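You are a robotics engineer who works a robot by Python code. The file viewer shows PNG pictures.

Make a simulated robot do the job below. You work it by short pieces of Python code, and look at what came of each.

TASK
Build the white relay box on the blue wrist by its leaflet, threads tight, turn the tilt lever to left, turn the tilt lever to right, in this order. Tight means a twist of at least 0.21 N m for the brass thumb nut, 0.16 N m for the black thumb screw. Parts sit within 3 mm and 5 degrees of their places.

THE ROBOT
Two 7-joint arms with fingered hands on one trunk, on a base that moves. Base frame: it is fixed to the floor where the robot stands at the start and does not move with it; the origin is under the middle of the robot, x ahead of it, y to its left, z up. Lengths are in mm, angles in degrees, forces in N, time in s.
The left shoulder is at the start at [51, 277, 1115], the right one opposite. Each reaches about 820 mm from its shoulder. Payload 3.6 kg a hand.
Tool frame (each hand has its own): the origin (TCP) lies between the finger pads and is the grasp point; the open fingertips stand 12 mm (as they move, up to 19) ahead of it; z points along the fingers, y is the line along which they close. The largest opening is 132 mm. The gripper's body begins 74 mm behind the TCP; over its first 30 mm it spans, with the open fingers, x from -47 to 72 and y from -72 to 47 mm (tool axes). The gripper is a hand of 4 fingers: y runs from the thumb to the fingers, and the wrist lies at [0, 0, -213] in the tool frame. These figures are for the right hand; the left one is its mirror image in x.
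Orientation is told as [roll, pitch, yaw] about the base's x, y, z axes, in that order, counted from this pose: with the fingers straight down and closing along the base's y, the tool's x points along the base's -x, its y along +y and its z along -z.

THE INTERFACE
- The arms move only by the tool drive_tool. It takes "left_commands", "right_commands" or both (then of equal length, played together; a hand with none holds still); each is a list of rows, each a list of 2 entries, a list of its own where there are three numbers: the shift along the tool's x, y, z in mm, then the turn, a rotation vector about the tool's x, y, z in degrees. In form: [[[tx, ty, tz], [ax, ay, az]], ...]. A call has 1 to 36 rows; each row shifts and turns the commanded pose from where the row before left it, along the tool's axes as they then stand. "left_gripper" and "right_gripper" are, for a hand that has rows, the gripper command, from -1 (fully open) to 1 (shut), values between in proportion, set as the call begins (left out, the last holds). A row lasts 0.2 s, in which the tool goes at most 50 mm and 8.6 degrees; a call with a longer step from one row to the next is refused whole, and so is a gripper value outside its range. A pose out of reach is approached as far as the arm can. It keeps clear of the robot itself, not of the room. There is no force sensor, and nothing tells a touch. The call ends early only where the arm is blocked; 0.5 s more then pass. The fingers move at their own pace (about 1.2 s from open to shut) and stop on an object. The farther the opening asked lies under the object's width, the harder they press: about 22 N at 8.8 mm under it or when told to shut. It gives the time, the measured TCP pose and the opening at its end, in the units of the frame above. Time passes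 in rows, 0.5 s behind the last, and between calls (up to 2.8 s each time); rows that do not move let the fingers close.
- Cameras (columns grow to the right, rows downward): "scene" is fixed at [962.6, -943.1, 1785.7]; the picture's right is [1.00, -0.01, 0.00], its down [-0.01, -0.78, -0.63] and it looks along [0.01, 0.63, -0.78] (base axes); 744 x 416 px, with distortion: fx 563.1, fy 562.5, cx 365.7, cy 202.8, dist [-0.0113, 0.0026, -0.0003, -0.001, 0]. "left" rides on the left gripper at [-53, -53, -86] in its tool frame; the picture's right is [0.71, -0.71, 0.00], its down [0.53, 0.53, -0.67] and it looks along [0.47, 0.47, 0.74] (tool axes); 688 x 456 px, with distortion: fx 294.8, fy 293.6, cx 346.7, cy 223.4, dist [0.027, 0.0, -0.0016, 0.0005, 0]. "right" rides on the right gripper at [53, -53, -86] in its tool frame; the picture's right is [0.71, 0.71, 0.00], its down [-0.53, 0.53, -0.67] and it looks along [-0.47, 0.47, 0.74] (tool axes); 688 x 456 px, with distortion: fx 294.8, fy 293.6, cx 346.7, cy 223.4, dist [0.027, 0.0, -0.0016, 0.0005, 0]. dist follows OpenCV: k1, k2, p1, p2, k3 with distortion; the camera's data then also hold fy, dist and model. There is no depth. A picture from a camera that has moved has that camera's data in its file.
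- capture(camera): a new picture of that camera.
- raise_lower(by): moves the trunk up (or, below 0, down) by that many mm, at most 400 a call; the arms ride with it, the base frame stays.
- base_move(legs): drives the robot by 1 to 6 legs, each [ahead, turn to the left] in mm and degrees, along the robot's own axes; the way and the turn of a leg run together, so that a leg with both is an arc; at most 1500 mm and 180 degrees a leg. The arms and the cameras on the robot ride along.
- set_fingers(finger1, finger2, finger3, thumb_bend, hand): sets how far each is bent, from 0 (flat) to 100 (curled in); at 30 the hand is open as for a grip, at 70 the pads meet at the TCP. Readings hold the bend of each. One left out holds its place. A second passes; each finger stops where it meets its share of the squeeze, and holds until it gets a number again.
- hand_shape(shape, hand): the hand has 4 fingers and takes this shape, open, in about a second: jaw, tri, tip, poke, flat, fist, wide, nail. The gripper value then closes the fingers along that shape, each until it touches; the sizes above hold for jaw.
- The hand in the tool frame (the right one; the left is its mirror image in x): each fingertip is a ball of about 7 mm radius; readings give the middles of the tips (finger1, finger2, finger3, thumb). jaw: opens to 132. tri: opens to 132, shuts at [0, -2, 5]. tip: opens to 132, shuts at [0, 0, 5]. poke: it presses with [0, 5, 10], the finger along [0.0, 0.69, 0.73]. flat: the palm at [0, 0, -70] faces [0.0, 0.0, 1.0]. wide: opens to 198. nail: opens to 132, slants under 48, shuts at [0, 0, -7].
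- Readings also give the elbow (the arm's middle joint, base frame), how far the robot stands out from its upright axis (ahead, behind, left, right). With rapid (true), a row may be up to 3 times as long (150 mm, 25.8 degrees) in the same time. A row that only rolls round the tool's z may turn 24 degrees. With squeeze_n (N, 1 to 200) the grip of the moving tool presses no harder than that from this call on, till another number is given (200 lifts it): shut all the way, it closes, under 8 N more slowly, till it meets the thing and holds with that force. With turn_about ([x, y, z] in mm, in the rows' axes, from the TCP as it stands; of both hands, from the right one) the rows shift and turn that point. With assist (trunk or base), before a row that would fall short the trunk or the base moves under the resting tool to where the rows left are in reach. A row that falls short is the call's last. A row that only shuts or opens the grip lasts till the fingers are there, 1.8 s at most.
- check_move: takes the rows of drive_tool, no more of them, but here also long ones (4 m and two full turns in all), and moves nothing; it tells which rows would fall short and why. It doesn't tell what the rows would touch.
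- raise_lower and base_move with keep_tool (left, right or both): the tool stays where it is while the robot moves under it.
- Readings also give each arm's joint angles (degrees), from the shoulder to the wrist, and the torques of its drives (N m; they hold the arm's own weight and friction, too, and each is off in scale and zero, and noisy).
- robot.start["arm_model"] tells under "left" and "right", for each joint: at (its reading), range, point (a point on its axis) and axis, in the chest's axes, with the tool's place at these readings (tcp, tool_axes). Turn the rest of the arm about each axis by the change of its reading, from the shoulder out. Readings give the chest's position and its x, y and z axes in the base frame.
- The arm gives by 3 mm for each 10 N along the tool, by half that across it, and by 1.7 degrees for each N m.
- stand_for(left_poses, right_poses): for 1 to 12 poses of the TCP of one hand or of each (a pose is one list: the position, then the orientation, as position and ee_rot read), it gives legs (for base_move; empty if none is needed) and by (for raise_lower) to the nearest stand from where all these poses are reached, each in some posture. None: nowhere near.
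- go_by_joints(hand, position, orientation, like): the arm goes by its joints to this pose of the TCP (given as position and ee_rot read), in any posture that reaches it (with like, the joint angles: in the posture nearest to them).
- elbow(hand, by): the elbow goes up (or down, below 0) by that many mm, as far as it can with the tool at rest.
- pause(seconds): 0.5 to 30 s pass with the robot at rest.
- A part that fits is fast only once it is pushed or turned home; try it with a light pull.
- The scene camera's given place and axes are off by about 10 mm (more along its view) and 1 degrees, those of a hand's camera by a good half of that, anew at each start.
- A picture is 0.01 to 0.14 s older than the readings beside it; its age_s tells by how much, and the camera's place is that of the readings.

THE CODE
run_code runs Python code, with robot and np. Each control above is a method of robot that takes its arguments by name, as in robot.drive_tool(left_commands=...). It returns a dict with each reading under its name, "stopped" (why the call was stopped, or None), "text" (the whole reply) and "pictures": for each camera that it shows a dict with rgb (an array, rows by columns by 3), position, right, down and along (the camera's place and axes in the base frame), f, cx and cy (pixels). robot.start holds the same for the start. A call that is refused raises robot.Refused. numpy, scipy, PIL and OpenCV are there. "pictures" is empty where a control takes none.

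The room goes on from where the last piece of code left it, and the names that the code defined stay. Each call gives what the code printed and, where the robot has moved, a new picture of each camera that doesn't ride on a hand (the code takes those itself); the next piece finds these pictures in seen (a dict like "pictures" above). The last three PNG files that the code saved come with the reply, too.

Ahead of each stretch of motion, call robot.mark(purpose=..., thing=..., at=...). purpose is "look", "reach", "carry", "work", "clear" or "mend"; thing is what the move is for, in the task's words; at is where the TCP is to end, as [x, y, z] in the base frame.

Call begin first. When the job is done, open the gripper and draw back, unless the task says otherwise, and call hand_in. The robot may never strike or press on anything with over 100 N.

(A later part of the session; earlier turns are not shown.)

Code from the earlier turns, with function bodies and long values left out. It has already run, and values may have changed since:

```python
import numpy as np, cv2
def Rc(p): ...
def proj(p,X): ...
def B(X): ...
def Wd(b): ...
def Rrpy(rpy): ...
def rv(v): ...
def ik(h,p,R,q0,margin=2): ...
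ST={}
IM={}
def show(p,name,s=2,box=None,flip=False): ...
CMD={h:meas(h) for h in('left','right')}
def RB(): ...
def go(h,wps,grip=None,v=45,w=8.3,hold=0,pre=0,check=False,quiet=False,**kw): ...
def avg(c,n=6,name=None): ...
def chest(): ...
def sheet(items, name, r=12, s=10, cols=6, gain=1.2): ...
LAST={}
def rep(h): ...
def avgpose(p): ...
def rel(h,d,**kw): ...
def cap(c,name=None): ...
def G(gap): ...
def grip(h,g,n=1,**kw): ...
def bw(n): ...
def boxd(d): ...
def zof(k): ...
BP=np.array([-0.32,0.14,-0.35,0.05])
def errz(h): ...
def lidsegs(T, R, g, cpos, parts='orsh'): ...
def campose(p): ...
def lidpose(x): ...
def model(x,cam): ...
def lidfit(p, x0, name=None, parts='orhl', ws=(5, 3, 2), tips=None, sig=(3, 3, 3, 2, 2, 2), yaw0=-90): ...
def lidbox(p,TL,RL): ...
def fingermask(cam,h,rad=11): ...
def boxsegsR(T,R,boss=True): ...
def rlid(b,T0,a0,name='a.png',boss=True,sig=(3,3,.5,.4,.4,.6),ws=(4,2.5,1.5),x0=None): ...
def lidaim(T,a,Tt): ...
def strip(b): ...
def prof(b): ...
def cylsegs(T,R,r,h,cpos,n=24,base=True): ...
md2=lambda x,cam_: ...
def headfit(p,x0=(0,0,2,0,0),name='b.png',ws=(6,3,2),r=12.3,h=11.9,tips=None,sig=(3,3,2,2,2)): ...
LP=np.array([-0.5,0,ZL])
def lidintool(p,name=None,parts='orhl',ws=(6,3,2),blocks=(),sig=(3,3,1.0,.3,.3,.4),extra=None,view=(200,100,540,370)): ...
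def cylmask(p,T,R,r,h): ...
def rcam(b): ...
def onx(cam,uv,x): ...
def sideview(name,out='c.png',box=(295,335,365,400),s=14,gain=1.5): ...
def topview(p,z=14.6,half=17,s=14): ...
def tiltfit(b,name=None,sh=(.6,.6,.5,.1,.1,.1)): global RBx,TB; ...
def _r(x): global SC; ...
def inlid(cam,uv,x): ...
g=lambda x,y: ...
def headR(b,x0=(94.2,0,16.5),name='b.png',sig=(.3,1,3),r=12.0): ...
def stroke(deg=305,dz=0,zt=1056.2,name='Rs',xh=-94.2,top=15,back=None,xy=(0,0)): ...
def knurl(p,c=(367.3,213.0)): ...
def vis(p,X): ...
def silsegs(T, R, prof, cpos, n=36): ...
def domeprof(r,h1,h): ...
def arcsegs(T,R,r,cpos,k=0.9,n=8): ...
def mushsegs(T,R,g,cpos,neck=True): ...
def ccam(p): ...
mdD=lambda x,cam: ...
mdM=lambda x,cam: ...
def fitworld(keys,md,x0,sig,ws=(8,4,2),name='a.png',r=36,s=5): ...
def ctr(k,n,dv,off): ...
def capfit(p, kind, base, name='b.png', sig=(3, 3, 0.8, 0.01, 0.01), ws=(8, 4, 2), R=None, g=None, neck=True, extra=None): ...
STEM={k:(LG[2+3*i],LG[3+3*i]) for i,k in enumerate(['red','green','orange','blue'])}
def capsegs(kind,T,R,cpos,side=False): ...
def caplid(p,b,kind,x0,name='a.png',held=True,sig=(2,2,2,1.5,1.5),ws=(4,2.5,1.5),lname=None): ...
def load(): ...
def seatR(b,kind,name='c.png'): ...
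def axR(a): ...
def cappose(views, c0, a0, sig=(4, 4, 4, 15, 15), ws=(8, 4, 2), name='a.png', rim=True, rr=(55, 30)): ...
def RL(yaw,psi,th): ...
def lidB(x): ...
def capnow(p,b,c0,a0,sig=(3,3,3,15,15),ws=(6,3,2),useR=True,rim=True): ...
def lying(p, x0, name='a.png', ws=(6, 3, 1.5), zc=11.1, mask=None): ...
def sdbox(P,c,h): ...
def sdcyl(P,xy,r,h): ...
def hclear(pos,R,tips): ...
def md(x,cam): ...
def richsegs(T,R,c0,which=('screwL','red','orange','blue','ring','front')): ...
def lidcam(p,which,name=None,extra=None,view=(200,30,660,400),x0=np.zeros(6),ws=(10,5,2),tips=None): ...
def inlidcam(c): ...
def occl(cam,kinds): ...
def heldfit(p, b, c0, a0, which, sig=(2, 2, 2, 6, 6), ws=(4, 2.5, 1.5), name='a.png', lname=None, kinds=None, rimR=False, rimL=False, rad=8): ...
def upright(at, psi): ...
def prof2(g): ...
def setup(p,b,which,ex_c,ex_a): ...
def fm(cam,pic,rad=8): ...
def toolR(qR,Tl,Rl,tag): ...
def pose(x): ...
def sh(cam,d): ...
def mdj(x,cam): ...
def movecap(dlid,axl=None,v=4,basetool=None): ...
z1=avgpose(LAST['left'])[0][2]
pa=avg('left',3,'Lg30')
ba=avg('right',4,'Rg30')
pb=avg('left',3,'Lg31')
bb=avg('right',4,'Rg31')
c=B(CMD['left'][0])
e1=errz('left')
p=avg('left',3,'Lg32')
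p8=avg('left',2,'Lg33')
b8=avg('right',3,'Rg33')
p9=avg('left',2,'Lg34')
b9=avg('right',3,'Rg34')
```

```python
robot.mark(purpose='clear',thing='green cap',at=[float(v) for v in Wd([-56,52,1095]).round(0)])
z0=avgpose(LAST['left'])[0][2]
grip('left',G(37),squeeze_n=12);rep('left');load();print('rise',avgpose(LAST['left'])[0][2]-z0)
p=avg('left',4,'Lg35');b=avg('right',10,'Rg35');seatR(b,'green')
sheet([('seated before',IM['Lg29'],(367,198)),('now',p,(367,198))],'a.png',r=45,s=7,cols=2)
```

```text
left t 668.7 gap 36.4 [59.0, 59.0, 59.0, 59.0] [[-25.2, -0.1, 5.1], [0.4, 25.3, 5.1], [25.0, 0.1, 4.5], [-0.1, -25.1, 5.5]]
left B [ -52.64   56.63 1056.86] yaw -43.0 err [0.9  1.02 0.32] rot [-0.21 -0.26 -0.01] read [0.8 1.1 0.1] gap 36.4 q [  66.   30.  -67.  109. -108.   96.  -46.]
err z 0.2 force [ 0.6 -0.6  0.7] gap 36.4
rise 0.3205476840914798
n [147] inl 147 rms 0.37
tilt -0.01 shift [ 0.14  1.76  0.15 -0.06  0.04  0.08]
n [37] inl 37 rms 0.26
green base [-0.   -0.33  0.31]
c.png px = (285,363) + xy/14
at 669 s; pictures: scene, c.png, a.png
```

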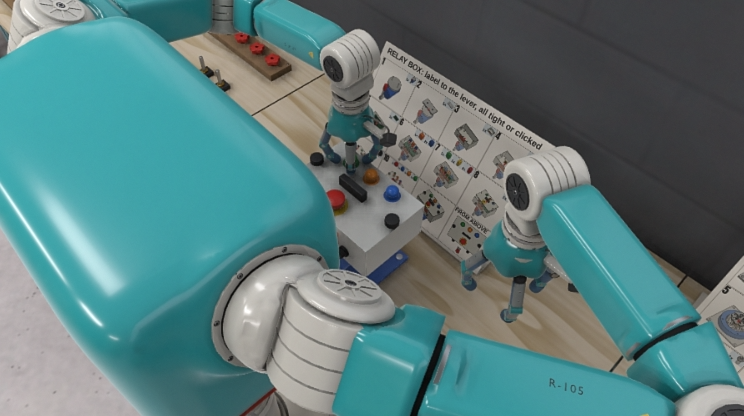

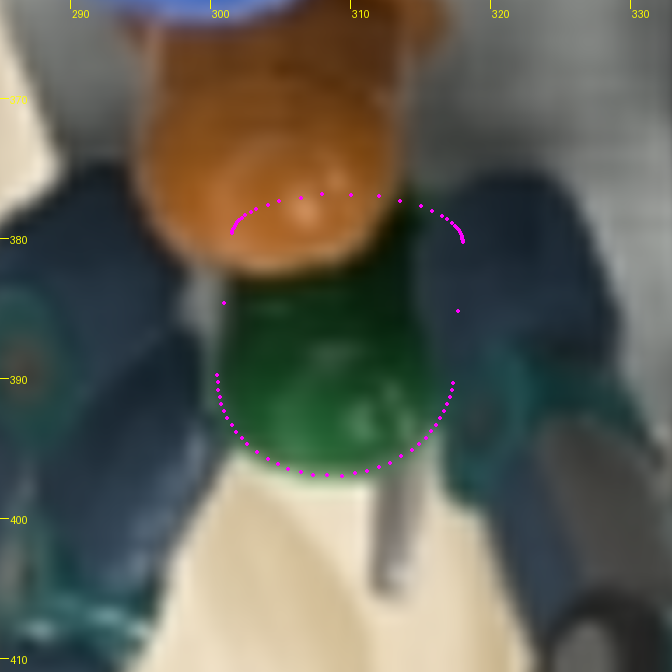

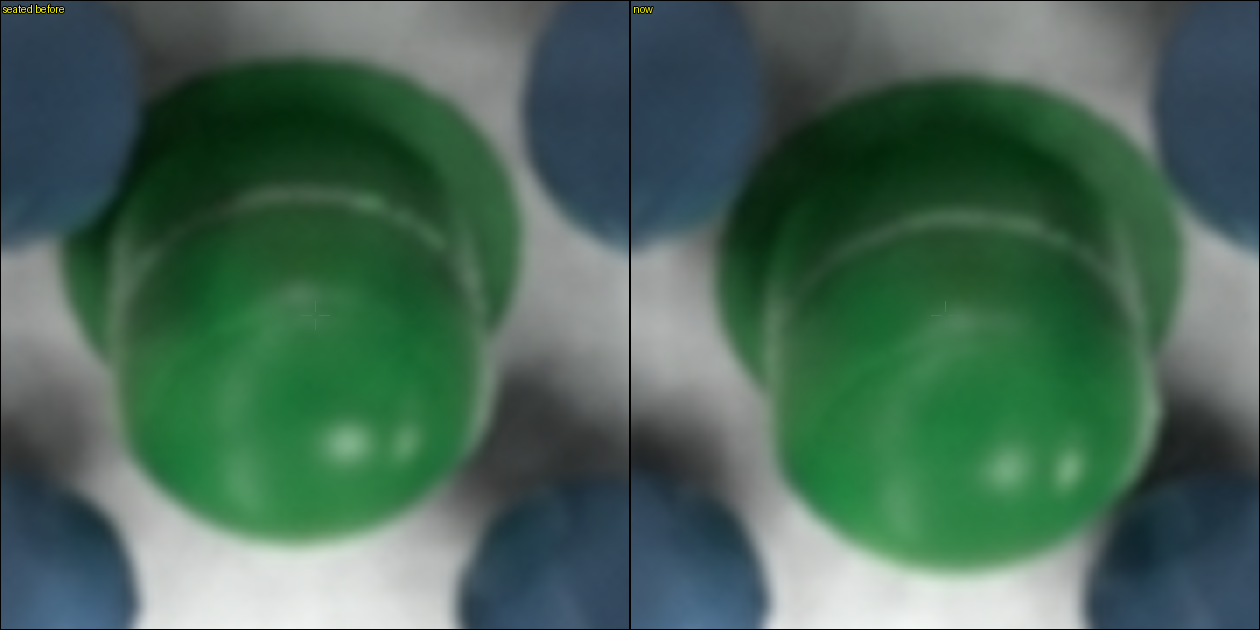

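```python
robot.mark(purpose='work',thing='green cap',at=[float(v) for v in bw(LP+[*STEM['green'],17.5]).round(0)])
t0=np.array(ST['left_joint torques'])
r=go('left',[(B(CMD['left'][0])+[0,0,1.2],None)],grip=G(17),hold=4,squeeze_n=7);print(ST['left_fingertips']);load()
z1=avgpose(LAST['left'])[0][2];pa2=avg('left',2,'Lg36');ba2=avg('right',3,'Rg36')
sheet([('first grip',ba,(309,390)),('now',ba2,(309,390))],'b.png',r=22,s=14,cols=2);sheet([('first grip',pa,(367,198)),('now',pa2,(367,198))],'a.png',r=45,s=7,cols=2)
```

```text
left joints allow a turn about the tool's z of: [130.0, -220.0]
left B [ -52.51   55.82 1057.76] yaw -43.0 err [1.03 0.21 0.02] rot [-0.2  -0.29 -0.  ] read [0.7 0.1 0.3] gap 23.1 q [  66.   31.  -66.  109. -107.   96.  -46.]
[[-16.2, 0.0, 4.2], [-0.3, 15.2, 3.8], [15.5, 0.3, 4.1], [-0.4, -17.7, 5.8]]
err z 0.1 force [-0.6  1.8  4.2] gap 23.1
at 670 s; pictures: scene, b.png, a.png
```

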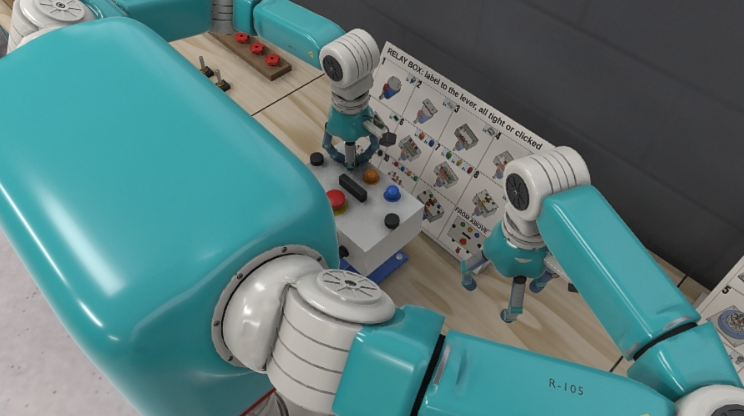

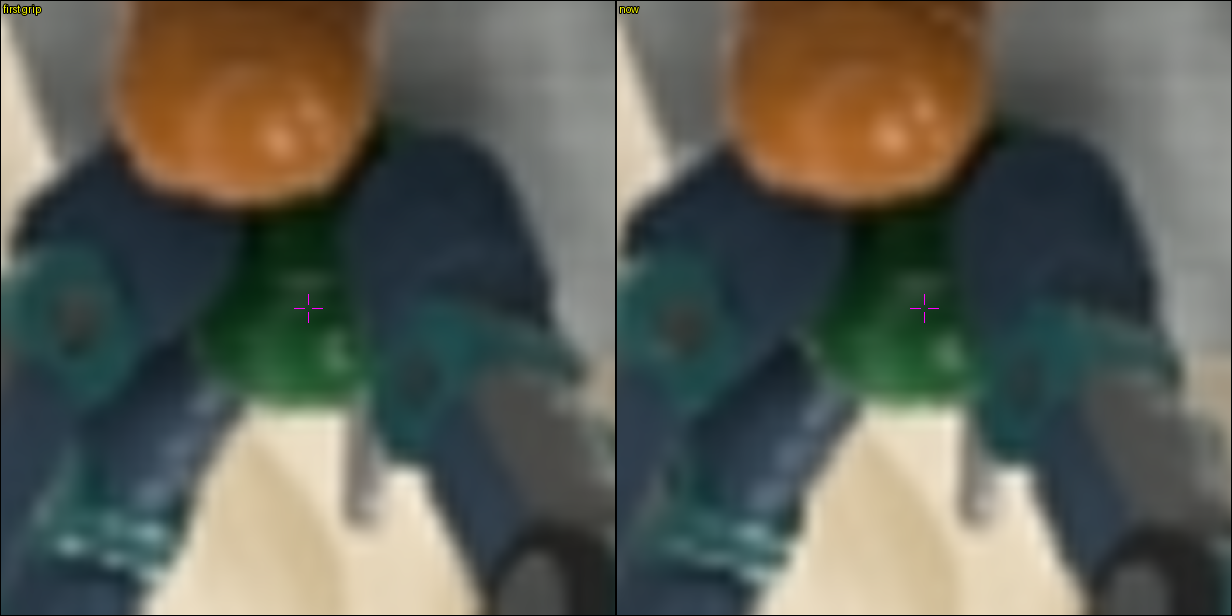

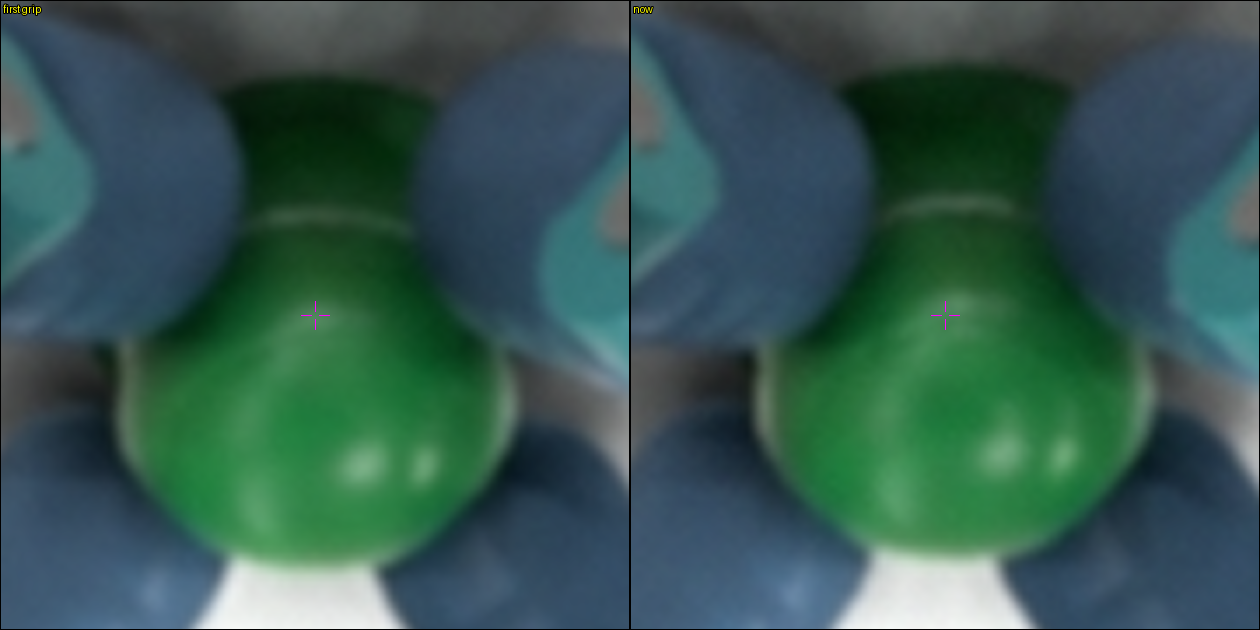

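```python
DONE=['red','blue','orange','green']
robot.mark(purpose='clear',thing='green cap',at=[float(v) for v in Wd([-52,48,1092]).round(0)])
c=B(CMD['left'][0])
r=go('left',[(c+[0,0,10],None,10),(c+[1,-7,35],None)],grip=G(42),pre=2,squeeze_n=15)
b=avg('right',12,'Rg37')
for k in('blue','orange','red','green'):seatR(b,k)
show(b['rgb']*1.3,'b.png',5,(240,290,460,455),flip=True)
H=Wd([2,-85,891]);it=[]
for k,q in IM.items():
    if not isinstance(q,dict) or 'rgb' not in q or q.get('cam') not in('left','right'):continue
    d,uv=vis(q,H);cb=B(np.array(q['position']))
    if 60<d<480 and 40<uv[0]<650 and 40<uv[1]<380 and cb[1]<-75:it.append((k,q,uv));print(k,int(d),cb.round(),uv.round())
if it:sheet(it[:12],'a.png',r=70,s=2,cols=4)
```

```text
left joints allow a turn about the tool's z of: [130.0, -220.0]
left B [ -52.34   49.05 1093.79] yaw -43.0 err [0.2  0.44 1.05] rot [-0.18 -0.27  0.  ] read [-0.1  0.3  2.2] gap 42.2 q [  68.   31.  -64.  112. -103.   99.  -44.]
n [174] inl 174 rms 0.35
tilt 0.10 shift [ 0.3   1.83  0.01 -0.11  0.03  0.04]
n [65] inl 64 rms 0.36
blue base [-0.02 -0.49  0.97]
c.png px = (276,329) + xy/14
n [174] inl 174 rms 0.35
tilt 0.10 shift [ 0.3   1.83  0.01 -0.11  0.03  0.04]
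n [63] inl 63 rms 0.34
orange base [-0.01 -0.28  0.78]
c.png px = (281,348) + xy/14
n [174] inl 174 rms 0.35
tilt 0.10 shift [ 0.3   1.83  0.01 -0.11  0.03  0.04]
n [119] inl 119 rms 0.17
red base [-0.01 -0.09  0.56]
c.png px = (350,350) + xy/14
n [174] inl 174 rms 0.35
tilt 0.10 shift [ 0.3   1.83  0.01 -0.11  0.03  0.04]
n [50] inl 50 rms 0.28
green base [-0.    0.04 -0.03]
c.png px = (285,363) + xy/14
R2 452 [ 448. -148. 1177.] [525. 274.]
at 673 s; pictures: scene, c.png, b.png, a.png
```

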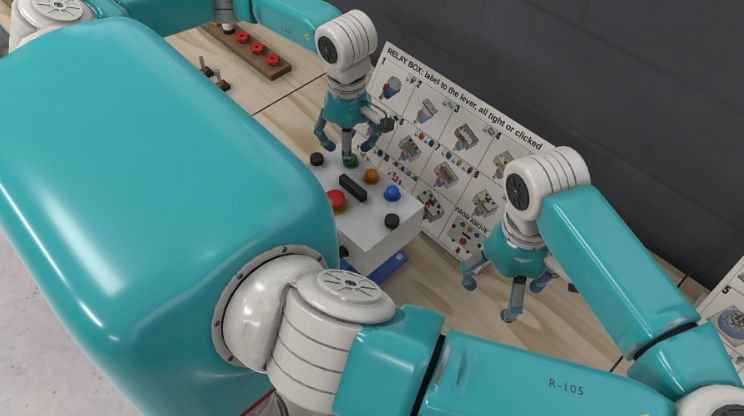

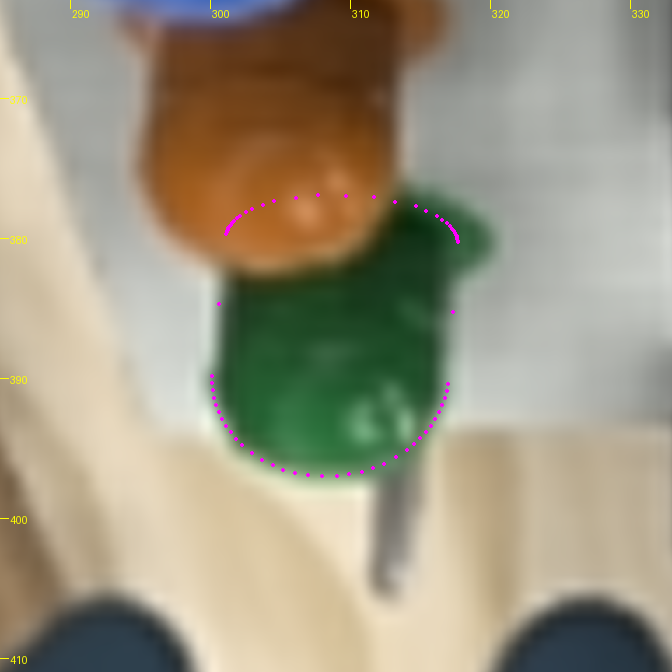

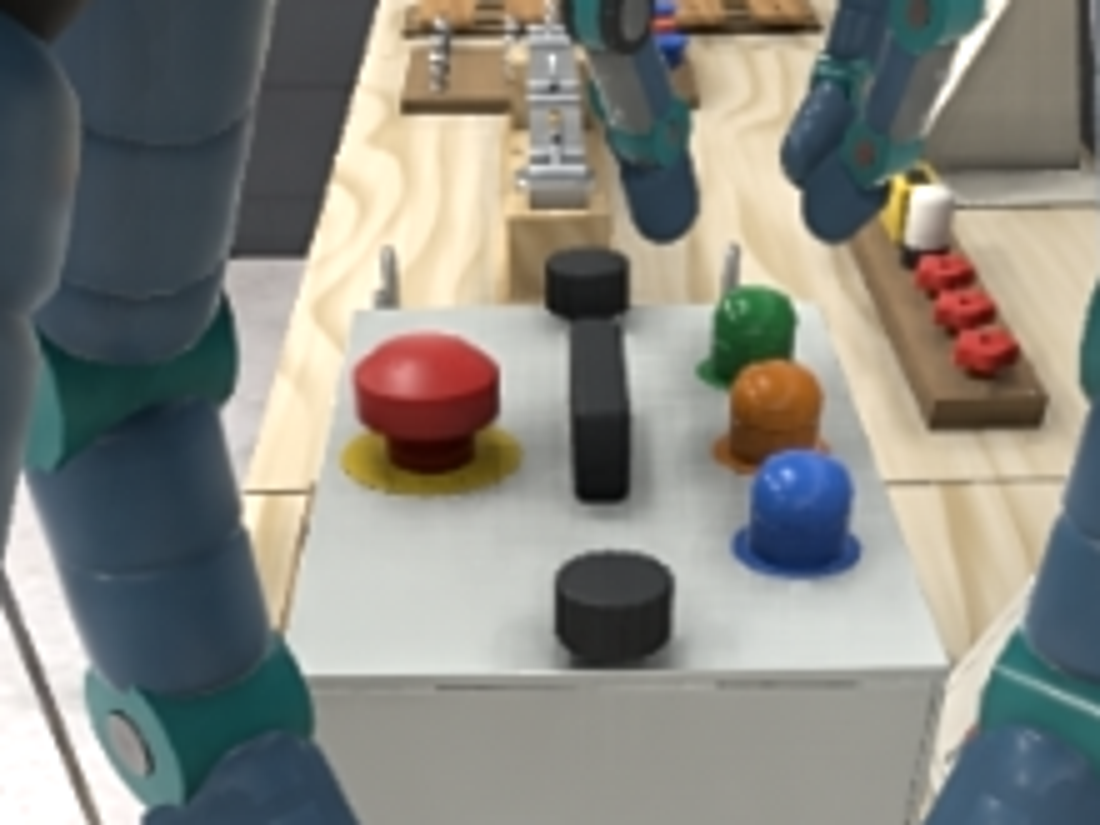

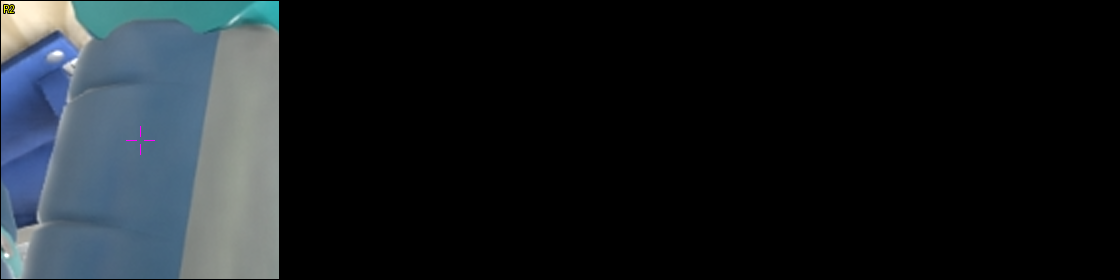

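```python
import inspect
a=cap('left');b=cap('right');s=cap('scene')
show(a['rgb']*1.2,'a.png',2);show(b['rgb']*1.3,'b.png',2,flip=True);show(s,'s.png',2)
print(ST['text'] if 'text' in ST else ST)
```

```text
taken
at 673 s; pictures: a.png, b.png, s.png
```

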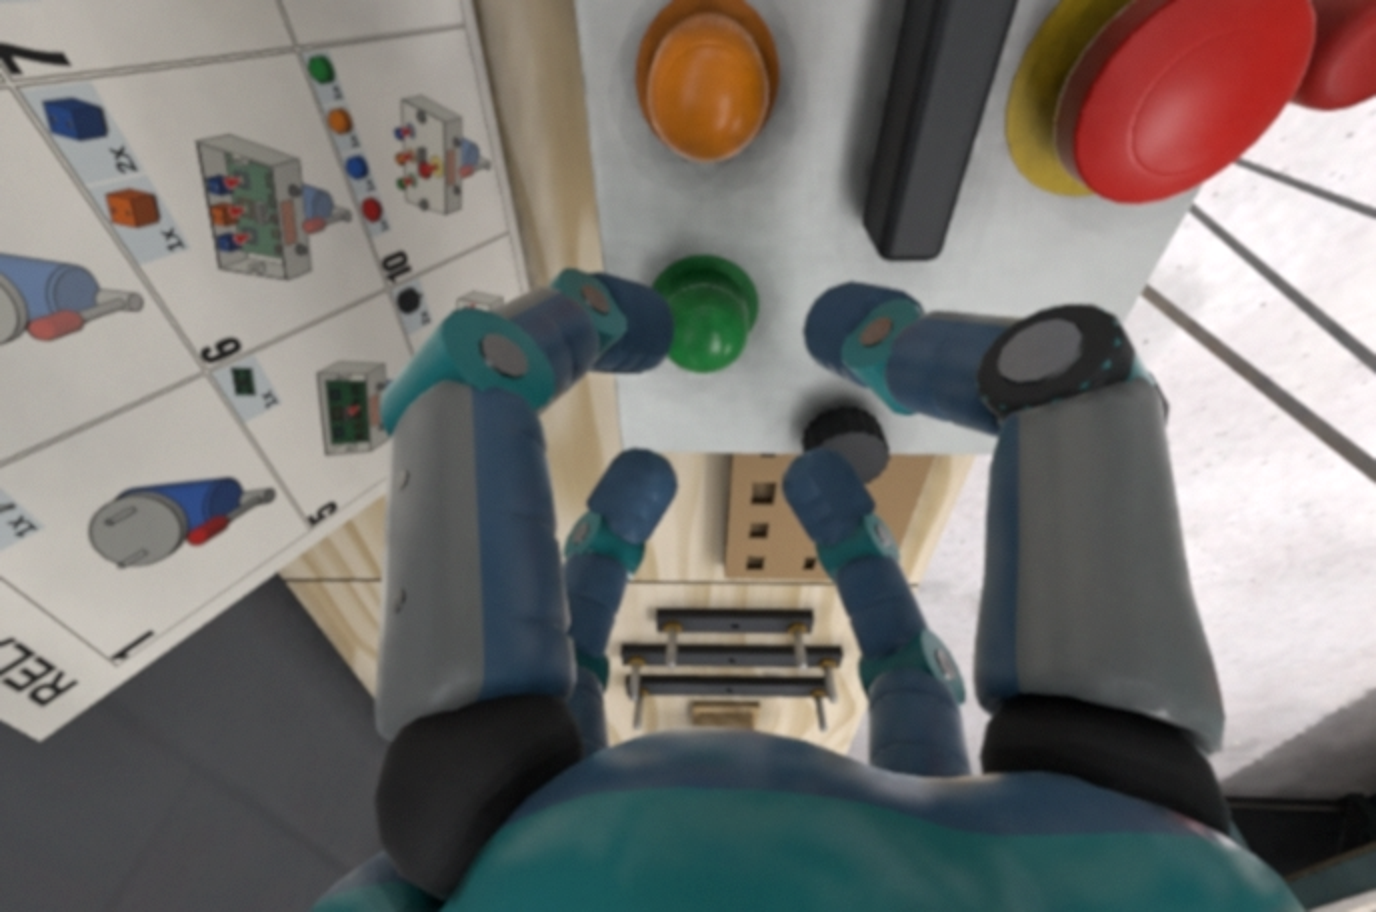

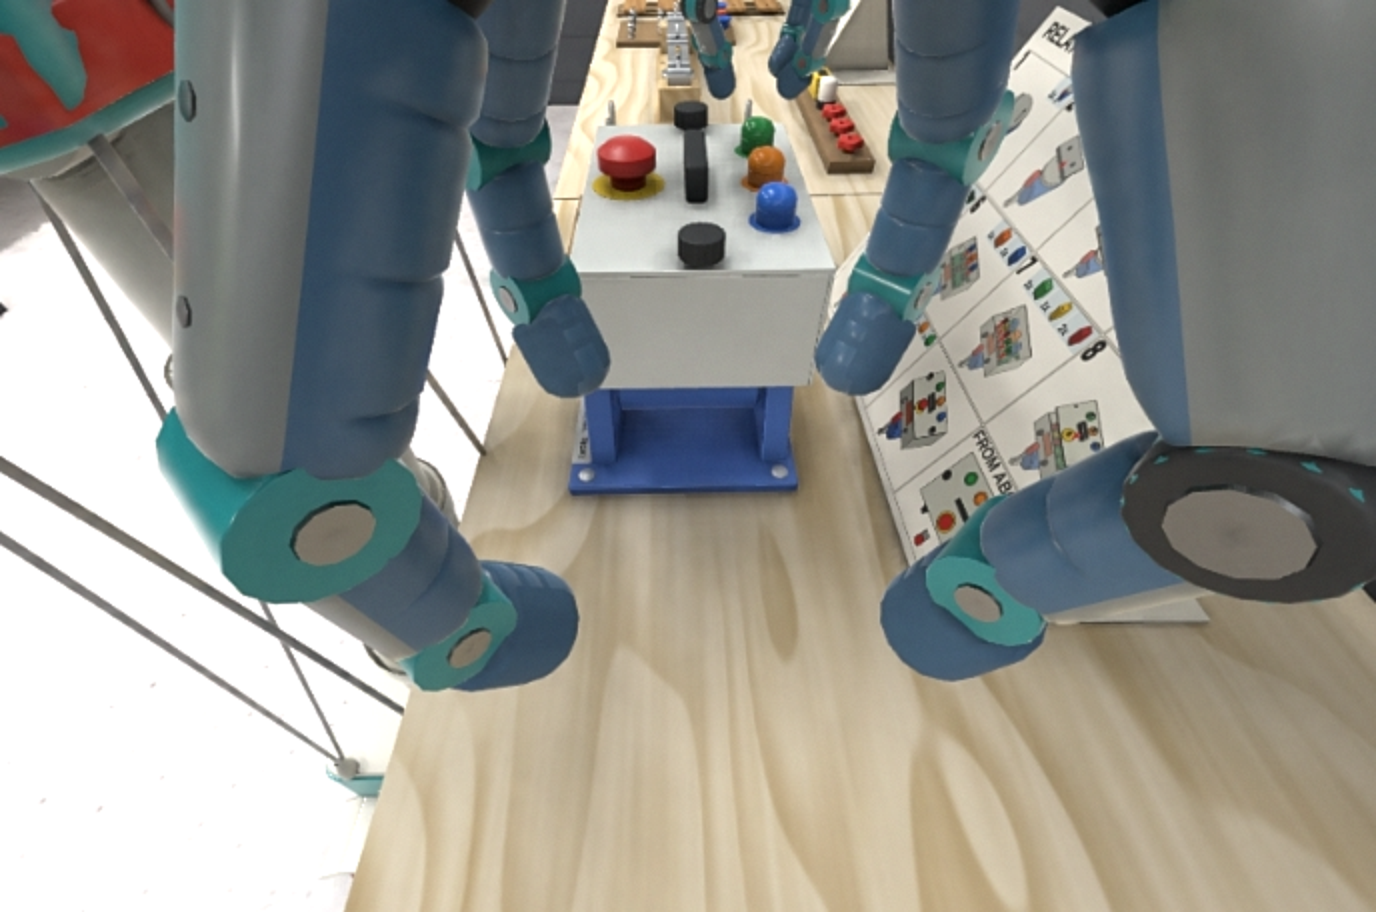

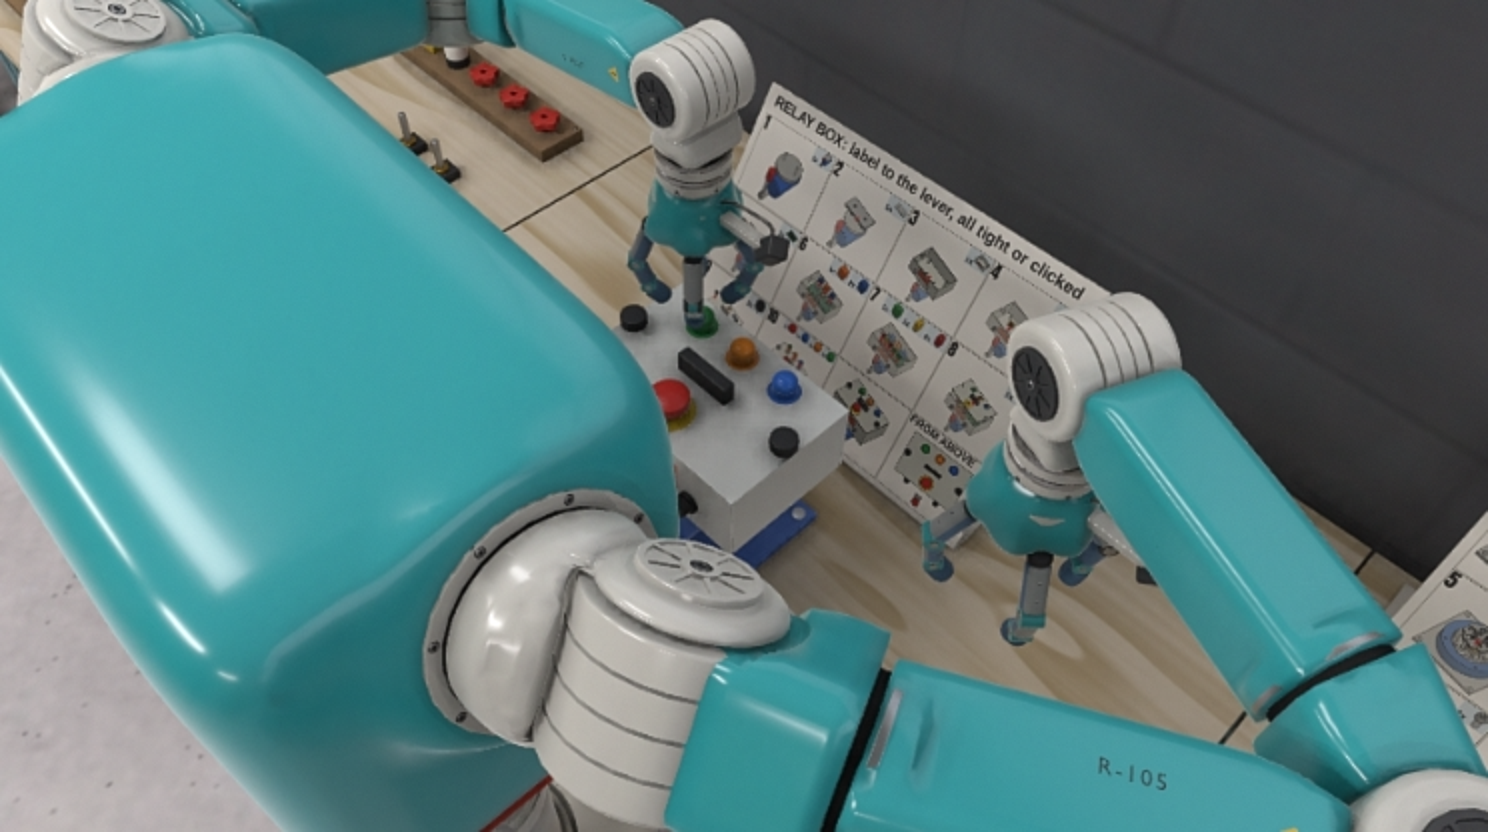

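```python
print(list(IM.keys()))
print({k:v for k,v in ST.items() if k not in('pictures','text')})
kn=Wd(np.array([2,-98.5,1000.]))
for k,p in IM.items():
    try:
        if isinstance(p,dict) and 'rgb' in p:
            hub=Wd(np.array([2,-90,891.]))
            Y=(np.array([kn,hub])-p['position'])@Rc(p)
            if (Y[:,2]>50).all() and (np.abs(Y[:,:2]/Y[:,2:])<1.2).all():
                uv=proj(p,[kn,hub])
                if ((uv>0)&(uv<[688,456])).all() and B(p['position'])[1]<-60: print(k,p.get('cam'),B(p['position']).round(),uv.round().tolist())
    except Exception as e: pass
```

```text
['L1', 'R1', 'R2', 'R0', 'L0', 'R3', 'R4', 'S', 'L2', 'L3', 'L4', 'L5', 'L6', 'L7', 'R5', 'L8', 'R6', 'L9', 'R7', 'L10', 'R8', 'L11', 'R9', 'R10', 'R11', 'R12', 'R13', 'L12', 'R14', 'R15', 'L13', 'R16', 'L14', 'L15', 'L16', 'R17', 'L17', 'L18', 'R18', 'R19', 'R20', 'L19', 'R21', 'L20', 'Rn2', 'L21', 'L22', 'L23', 'L24', 'L25', 'Rn3', 'L26', 'Rn4', 'L27', 'L28', 'L29', 'L30', 'L31', 'Rn5', 'R22', 'L32', 'R23', 'R24', 'R25', 'R26', 'R27', 'R28', 'R29', 'R30', 'R31', 'R32', 'R33', 'R34', 'R35', 'R36', 'L33', 'R37', 'L34', 'L35', 'L36', 'R38', 'L37', 'L38', 'L39', 'L40', 'L41', 'L42', 'L43', 'L44', 'Li', 'Lj', 'Lk', 'Lt', 'L45', 'L46', 'L47', 'Lg', 'Lh', 'Lk2', 'Lk3', 'Lk4', 'Lk5', 'Lu', 'Lj2', 'Lafter', 'tipsafter', 'Lm', 'Lm2', 'Lj3', 'Lpa', 'Lpb', 'Lj4', 'Lq', 'Lall', 'Rall', 'Ll0', 'Ll1', 'Ll2', 'Ll3', 'Ll4', 'Ll5', 'Rl5', 'Ll6', 'Rl6', 'Ll7', 'Rl7', 'Ll8', 'Rl8', 'Ll9', 'Rl9', 'Ll10', 'tips10', 'Ls1', 'Ls2', 'Ls3', 'Rs3', 'Ls4', 'Rs4', 'Ls5', 'Rs5', 'Ls6', 'Rs6', 'Ls7', 'Rs7', 'Ls8', 'Rs8', 'Lend', 'Rs', 'LsA', 'LsB', 'LsC', 'LsD', 'Rn', 'Lend2', 'La', 'Lb', 'Lc', 'Rs2', 'Lc1', 'Lc2', 'Lc3', 'Lc4', 'Rc4', 'Lc5', 'Rc5', 'Lc6', 'Rc6', 'Lc7', 'Rc7', 'Lc8', 'Rc8', 'Lc9', 'Rc9',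 'Lc10', 'Rc10', 'Rc11', 'Lb1', 'Lb2', 'Lb3', 'Lb4', 'Rb4', 'Lb5', 'Rb5', 'Lb6', 'Rb6', 'Lb7', 'Rb7', 'Rb8', 'Lo1', 'Lo2', 'Lo3', 'Lo4', 'Ro4', 'Lo5', 'Ro5', 'Lo6', 'Ro6', 'Lo7', 'Ro7', 'Ro8', 'Lg1', 'Lg2', 'Lg3', 'Lg4', 'Rg4', 'Lg5', 'Rg5', 'Lg6', 'Rg6', 'Lg7', 'Rg7', 'Lg8', 'Rg8', 'Lg9', 'Rg9', 'Lg10', 'Rg10', 'Lg11', 'Rg11', 'Lg12', 'Rg12', 'Lg13', 'Rg13', 'Lg14', 'Rg14', 'Lg15', 'Rg15', 'Lg16', 'Lg17', 'Rg17', 'Lg18', 'Rg18', 'Lg19', 'Rg19', 'Lg20', 'Rg20', 'Lg21', 'Rg21', 'Lg22', 'Rg22', 'Lg23', 'Rg23', 'Lg24', 'Rg24', 'Rg25', 'Lg25', 'Lg26', 'Rg26', 'Lg27', 'Rg27', 'Rg28', 'Lg29', 'Rg29', 'Lg30', 'Rg30', 'Lg31', 'Rg31', 'Lg32', 'Lg33', 'Rg33', 'Lg34', 'Rg34', 'Lg35', 'Rg35', 'Lg36', 'Rg36', 'Rg37']
{'stopped': None, 'time_s': 672.9, 'left_position': [941.0, -266.1, 1094.9], 'left_ee_rot': [-0.4, -0.1, -0.9], 'left_finger_gap': 42.2, 'left_shape': 'jaw', 'left_bend': [58.0, 58.0, 58.0, 57.0], 'left_fingertips': [[-26.6, 0.6, 5.1], [-0.1, 26.6, 5.3], [27.3, 0.4, 4.5], [0.1, -27.4, 4.6]], 'left_joint angles': [68.5, 31.3, -63.7, 111.9, -103.1, 98.7, -43.6], 'left_joint torques': [10.84, 3.22, 7.66, 1.3, 0.16, 0.1, -0.1], 'left_elbow': [724.1, -73.1, 1271.3], 'right_position': [1160.4, -559.3, 1125.9], 'right_ee_rot': [0.2, -0.2, 88.2], 'right_finger_gap': 71.3, 'right_shape': 'wide', 'right_bend': [48.0, 48.0, 48.0, 48.0], 'right_fingertips': [[42.5, 0.1, 5.1], [0.2, 41.5, 5.4], [-41.7, 0.2, 4.9], [-0.2, -43.2, 4.7]], 'right_joint angles': [54.0, 76.4, -51.3, 134.4, 88.2, -90.6, -66.6], 'right_joint torques': [8.65, 5.14, 4.81, -0.55, -0.05, -0.03, 0.04], 'right_elbow': [1237.6, -837.8, 1338.4], 'trunk travel left (down, up)': [-615.0, 60.0], 'robot x, y, heading': [724.4, -562.9, 42.5], 'stands out': [417.0, 260.0, 415.0, 613.0], 'chest position': [724.3, -560.3, 1337.9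], 'chest axes': [[0.7367, 0.6762, -0.0017], [-0.6762, 0.7367, 0.0001], [0.0013, 0.0011, 1.0]], 'arm_model': {'left': {'at': [86.59, 54.96, -50.69, 98.38, -80.78, 110.65, -25.87], 'range': [[-66.0, 170.0], [-23.0, 147.0], [-147.0, 147.0], [2.0, 144.0], [-164.0, 164.0], [-115.0, 115.0], [-172.0, 172.0]], 'point': [[18.8, 214.6, 1.5], [38.8, 277.0, 19.5], [112.6, 333.1, 32.4], [299.8, 441.7, 73.8], [360.7, 378.1, 113.8], [437.1, 213.2, 186.8], [439.8, 213.2, 131.9]], 'axis': [[0.0003, -0.9553, -0.2955], [0.0585, -0.295, 0.9537], [-0.7889, -0.5991, -0.1369], [0.3423, -0.2433, -0.9076], [-0.3899, 0.842, -0.3728], [0.8987, 0.4363, 0.0454], [-0.0505, 0.0, 0.9987]], 'slides': [False, False, False, False, False, False, False], 'tcp': [447.8, 213.2, -25.8], 'tool_axes': [[-0.9987, 0.0, -0.0505], [0.0, 1.0, 0.0], [0.0505, 0.0, -0.9987]]}, 'right': {'at': [80.6, 40.41, -43.58, 85.0, 83.05, -115.21, -32.49], 'range': [[-66.0, 170.0], [-23.0, 147.0], [-147.0, 147.0], [2.0, 144.0], [-164.0, 164.0], [-115.0, 115.0], [-172.0, 172.0]], 'point': [[18.8, -214.6, 1.5], [38.6, -277.7, 17.5], [123.4, -317.1, 15.1], [332.7, -385.6, 22.7], [400.8, -329.5, 62.2], [491.6, -179.9, 150.2], [494.3, -180.0, 95.3]], 'axis': [[-0.0003, -0.9553, 0.2955], [-0.1623, -0.2915, -0.9427], [0.9067, -0.421, -0.0259], [-0.1701, -0.4212, 0.8909], [0.4635, 0.7636, 0.4495], [0.8426, -0.5368, 0.0429], [0.0505, -0.0005, -0.9987]], 'slides': [False, False, False, False, False, False, False], 'tcp': [502.3, -180.1, -62.4], 'tool_axes': [[-0.9987, -0.0004, -0.0505], [-0.0004, 1.0, -0.0006], [0.0505, -0.0005, -0.9987]]}}, 'cut short': 'leg 3', 'taken': '', "right joints allow a turn about the tool's z of": [240.0, -100.0], "left joints allow a turn about the tool's z of": [130.0, -220.0]}
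R2 right [ 448. -148. 1177.] [[578.0, 341.0], [528.0, 273.0]]
S scene [ 464. -389. 1786.] [[307.0, 246.0], [315.0, 277.0]]
Li left [ 115.  -65. 1122.] [[581.0, 136.0], [478.0, 76.0]]
Lj left [ 115.  -66. 1110.] [[598.0, 153.0], [485.0, 84.0]]
Lh left [ 114.  -64. 1129.] [[576.0, 130.0], [479.0, 74.0]]
Lm left [  79.  -61. 1158.] [[513.0, 42.0], [439.0, 19.0]]
Lpa left [ 115.  -66. 1110.] [[598.0, 153.0], [485.0, 84.0]]
Lpb left [ 115.  -64. 1113.] [[596.0, 147.0], [483.0, 81.0]]
Lj4 left [  83.  -65. 1108.] [[569.0, 92.0], [457.0, 44.0]]
at 673 s; pictures: none, as the robot has not moved
```

```python
show(IM['S'],'a.png',8,(240,200,400,320))
show(IM['Li']['rgb']*1.2,'b.png',4,(400,0,688,230))
show(IM['R2']['rgb']*1.2,'c.png',5,(440,200,688,400),flip=True)
print(B(np.array(ST['chest position'])), BP, boxd([0,1,0]))
```

```text
[  20.33 -309.08 1337.9 ] [ 0.1   0.22 -0.37  0.13] [-0.03  1.    0.  ]
at 673 s; pictures: a.png, b.png, c.png
```

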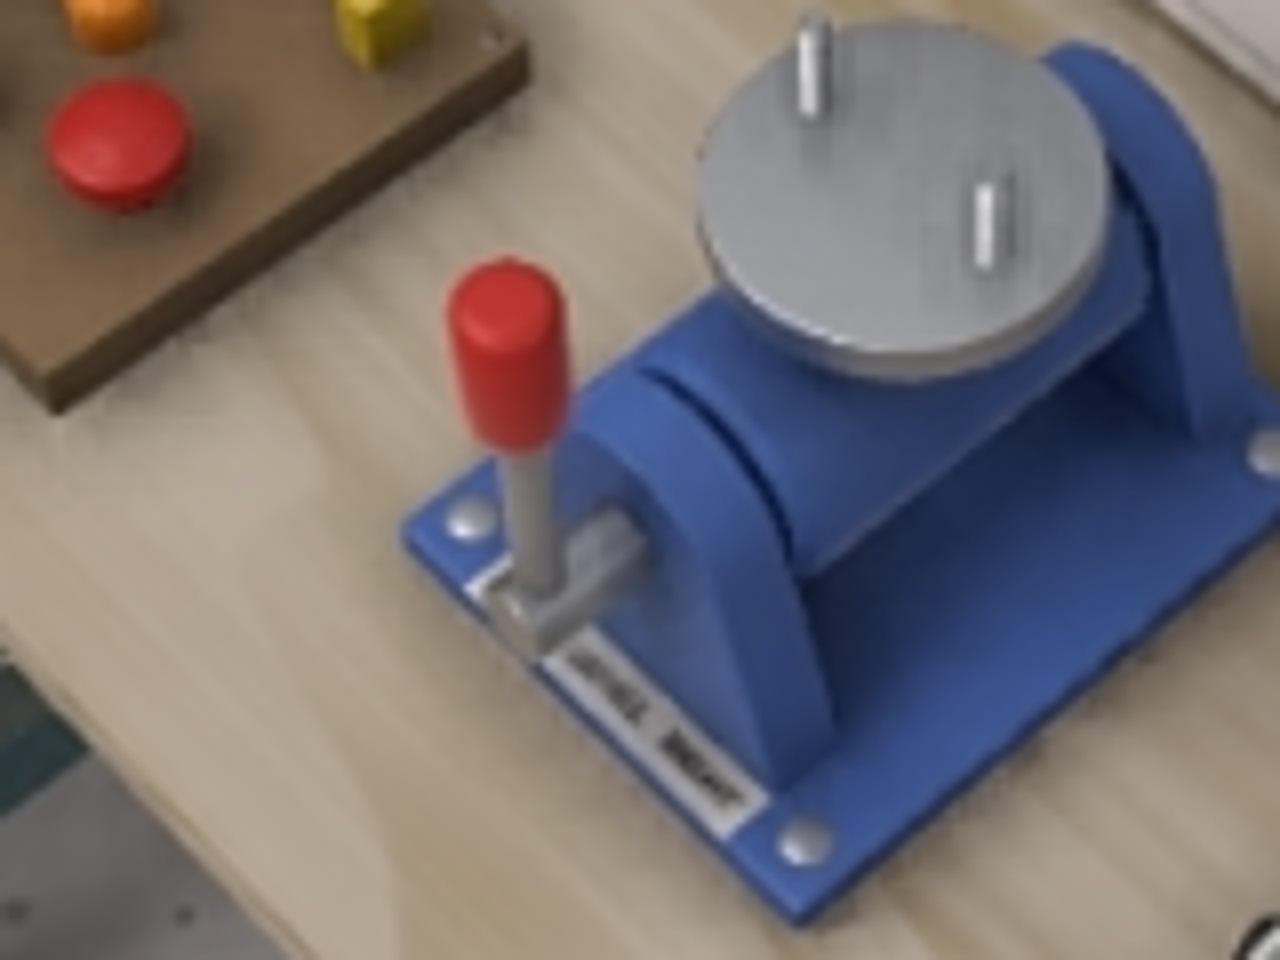

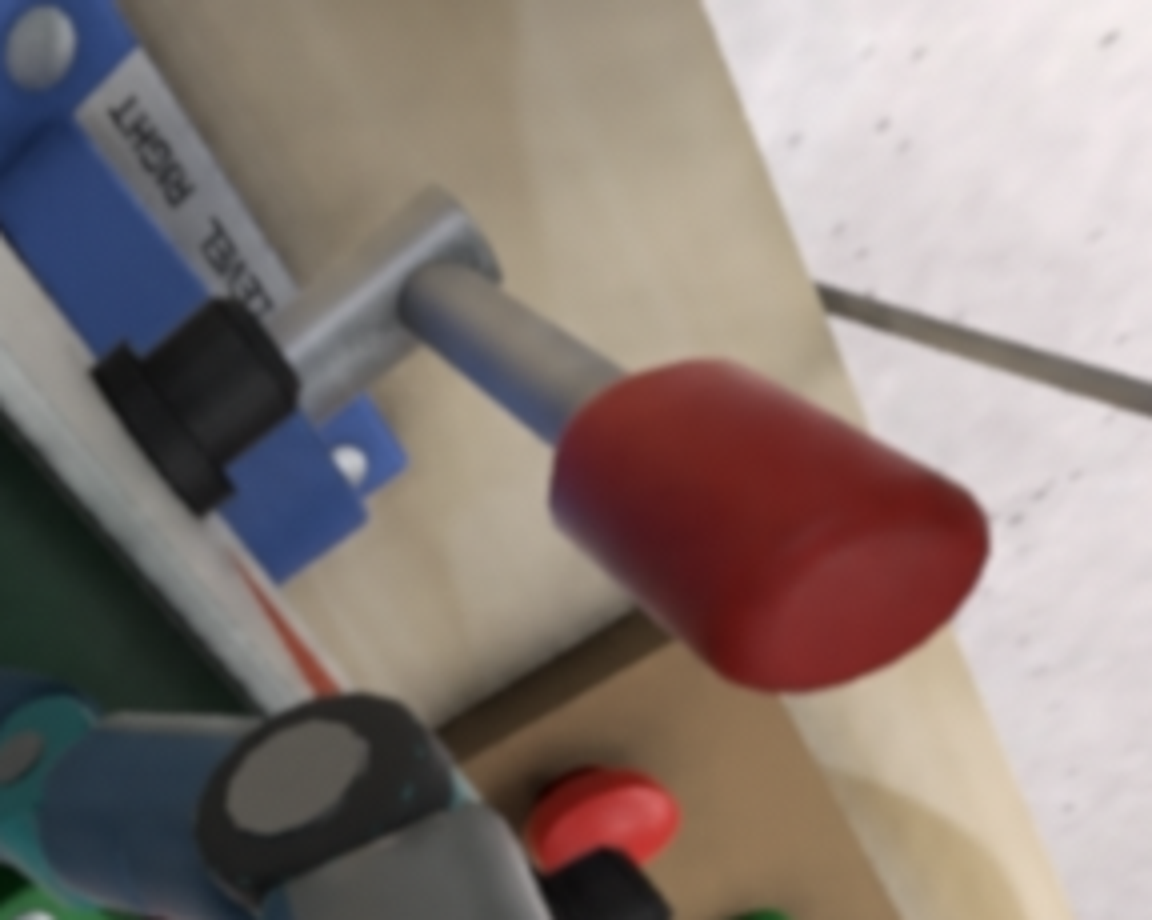

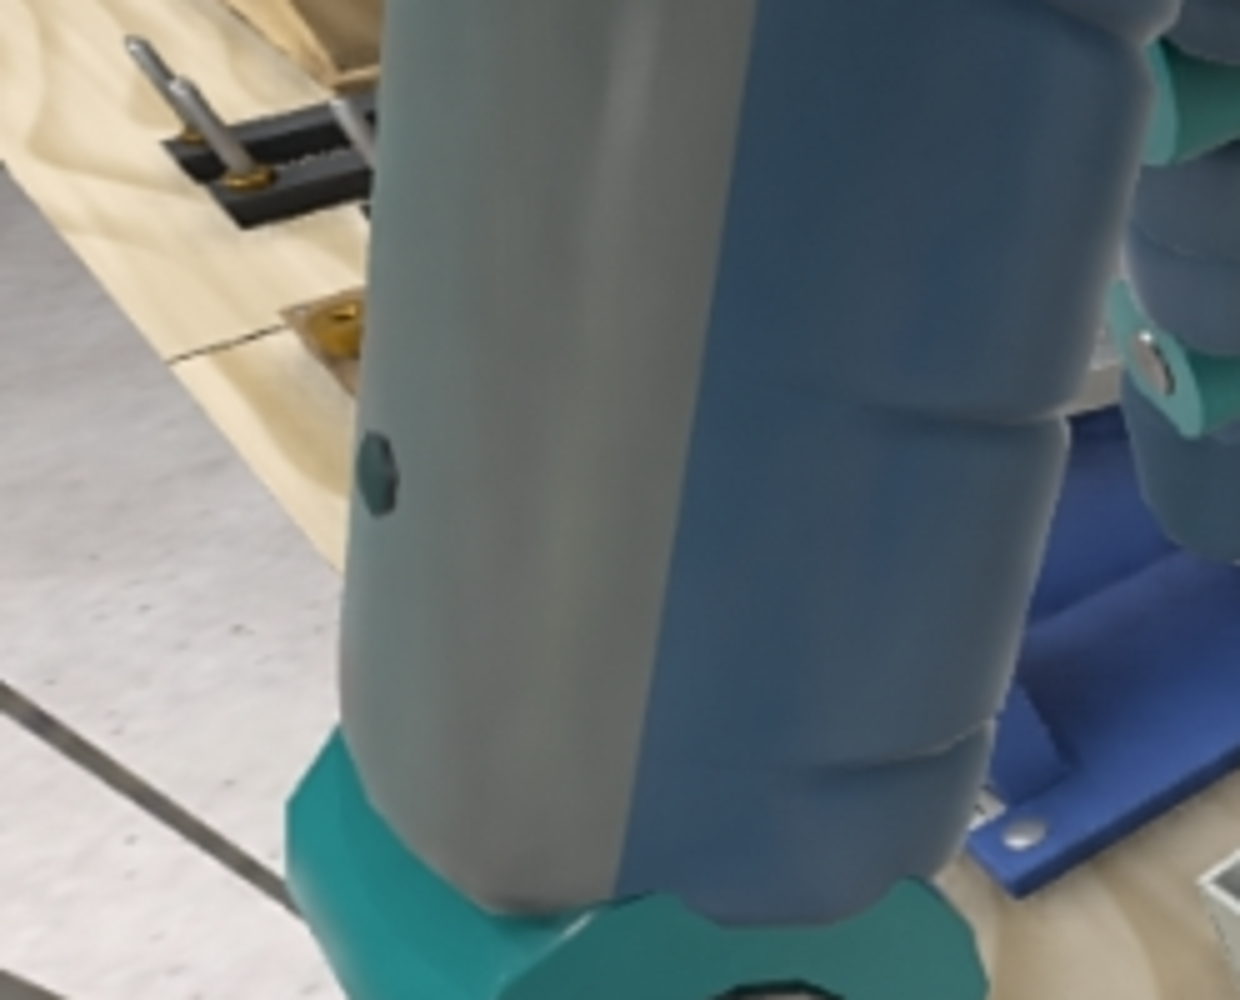

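```python
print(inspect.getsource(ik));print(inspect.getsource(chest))
LA=np.array([2,-98.5,891.]);LAX=boxd([0,1,0])
def lev(th,p0,R0):
    Rt=rv(np.radians(th)*LAX);return LA+Rt@(np.array(p0,float)-LA),RB()@Rt@RB().T@R0
def wpose(b,R): return [*Wd(b).round(1).tolist(),*rpyof(R)]
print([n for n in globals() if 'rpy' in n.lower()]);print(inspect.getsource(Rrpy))
for psi,th in [(270,0),(270,12),(225,20),(225,35)]:
    R=RL(-45,psi,th);print(psi,th,(RB().T@R[:,2]).round(2))
    go('left',[((-40,-60,1110),R,300),((2,-98.5,1005),R,300)],w=100,check=True)
```

```text
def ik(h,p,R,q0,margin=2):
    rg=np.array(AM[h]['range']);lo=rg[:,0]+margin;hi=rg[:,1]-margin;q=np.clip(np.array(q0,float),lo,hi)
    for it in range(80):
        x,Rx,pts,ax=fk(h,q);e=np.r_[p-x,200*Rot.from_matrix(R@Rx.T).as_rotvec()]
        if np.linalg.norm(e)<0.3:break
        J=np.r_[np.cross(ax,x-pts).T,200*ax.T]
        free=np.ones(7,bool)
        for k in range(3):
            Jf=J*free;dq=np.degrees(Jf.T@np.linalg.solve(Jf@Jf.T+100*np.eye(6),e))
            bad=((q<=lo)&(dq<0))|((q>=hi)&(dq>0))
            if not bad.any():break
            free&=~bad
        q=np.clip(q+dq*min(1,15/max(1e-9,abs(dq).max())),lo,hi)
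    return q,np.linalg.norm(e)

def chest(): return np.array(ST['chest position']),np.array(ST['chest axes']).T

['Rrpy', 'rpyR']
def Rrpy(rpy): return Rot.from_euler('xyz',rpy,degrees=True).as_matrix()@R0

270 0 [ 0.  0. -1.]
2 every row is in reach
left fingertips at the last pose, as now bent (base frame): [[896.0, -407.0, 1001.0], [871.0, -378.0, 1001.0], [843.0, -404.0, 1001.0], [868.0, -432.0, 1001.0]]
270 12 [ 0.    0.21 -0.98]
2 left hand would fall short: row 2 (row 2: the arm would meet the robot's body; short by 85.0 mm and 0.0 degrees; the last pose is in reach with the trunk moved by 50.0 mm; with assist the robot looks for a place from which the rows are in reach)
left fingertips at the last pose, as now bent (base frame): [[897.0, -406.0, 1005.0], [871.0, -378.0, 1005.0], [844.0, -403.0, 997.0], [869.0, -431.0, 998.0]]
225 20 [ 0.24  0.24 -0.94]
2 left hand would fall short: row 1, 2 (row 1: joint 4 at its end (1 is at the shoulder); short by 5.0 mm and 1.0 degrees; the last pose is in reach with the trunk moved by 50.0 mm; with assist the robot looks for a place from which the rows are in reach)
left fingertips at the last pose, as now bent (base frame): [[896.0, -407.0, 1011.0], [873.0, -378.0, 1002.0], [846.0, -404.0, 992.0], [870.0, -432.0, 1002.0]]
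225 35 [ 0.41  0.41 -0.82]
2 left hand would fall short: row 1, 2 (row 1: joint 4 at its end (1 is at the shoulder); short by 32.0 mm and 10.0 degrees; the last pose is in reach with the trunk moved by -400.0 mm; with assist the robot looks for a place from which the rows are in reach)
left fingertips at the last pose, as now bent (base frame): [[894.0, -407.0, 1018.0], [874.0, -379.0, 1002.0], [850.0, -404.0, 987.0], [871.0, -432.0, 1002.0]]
at 673 s; pictures: scene
```

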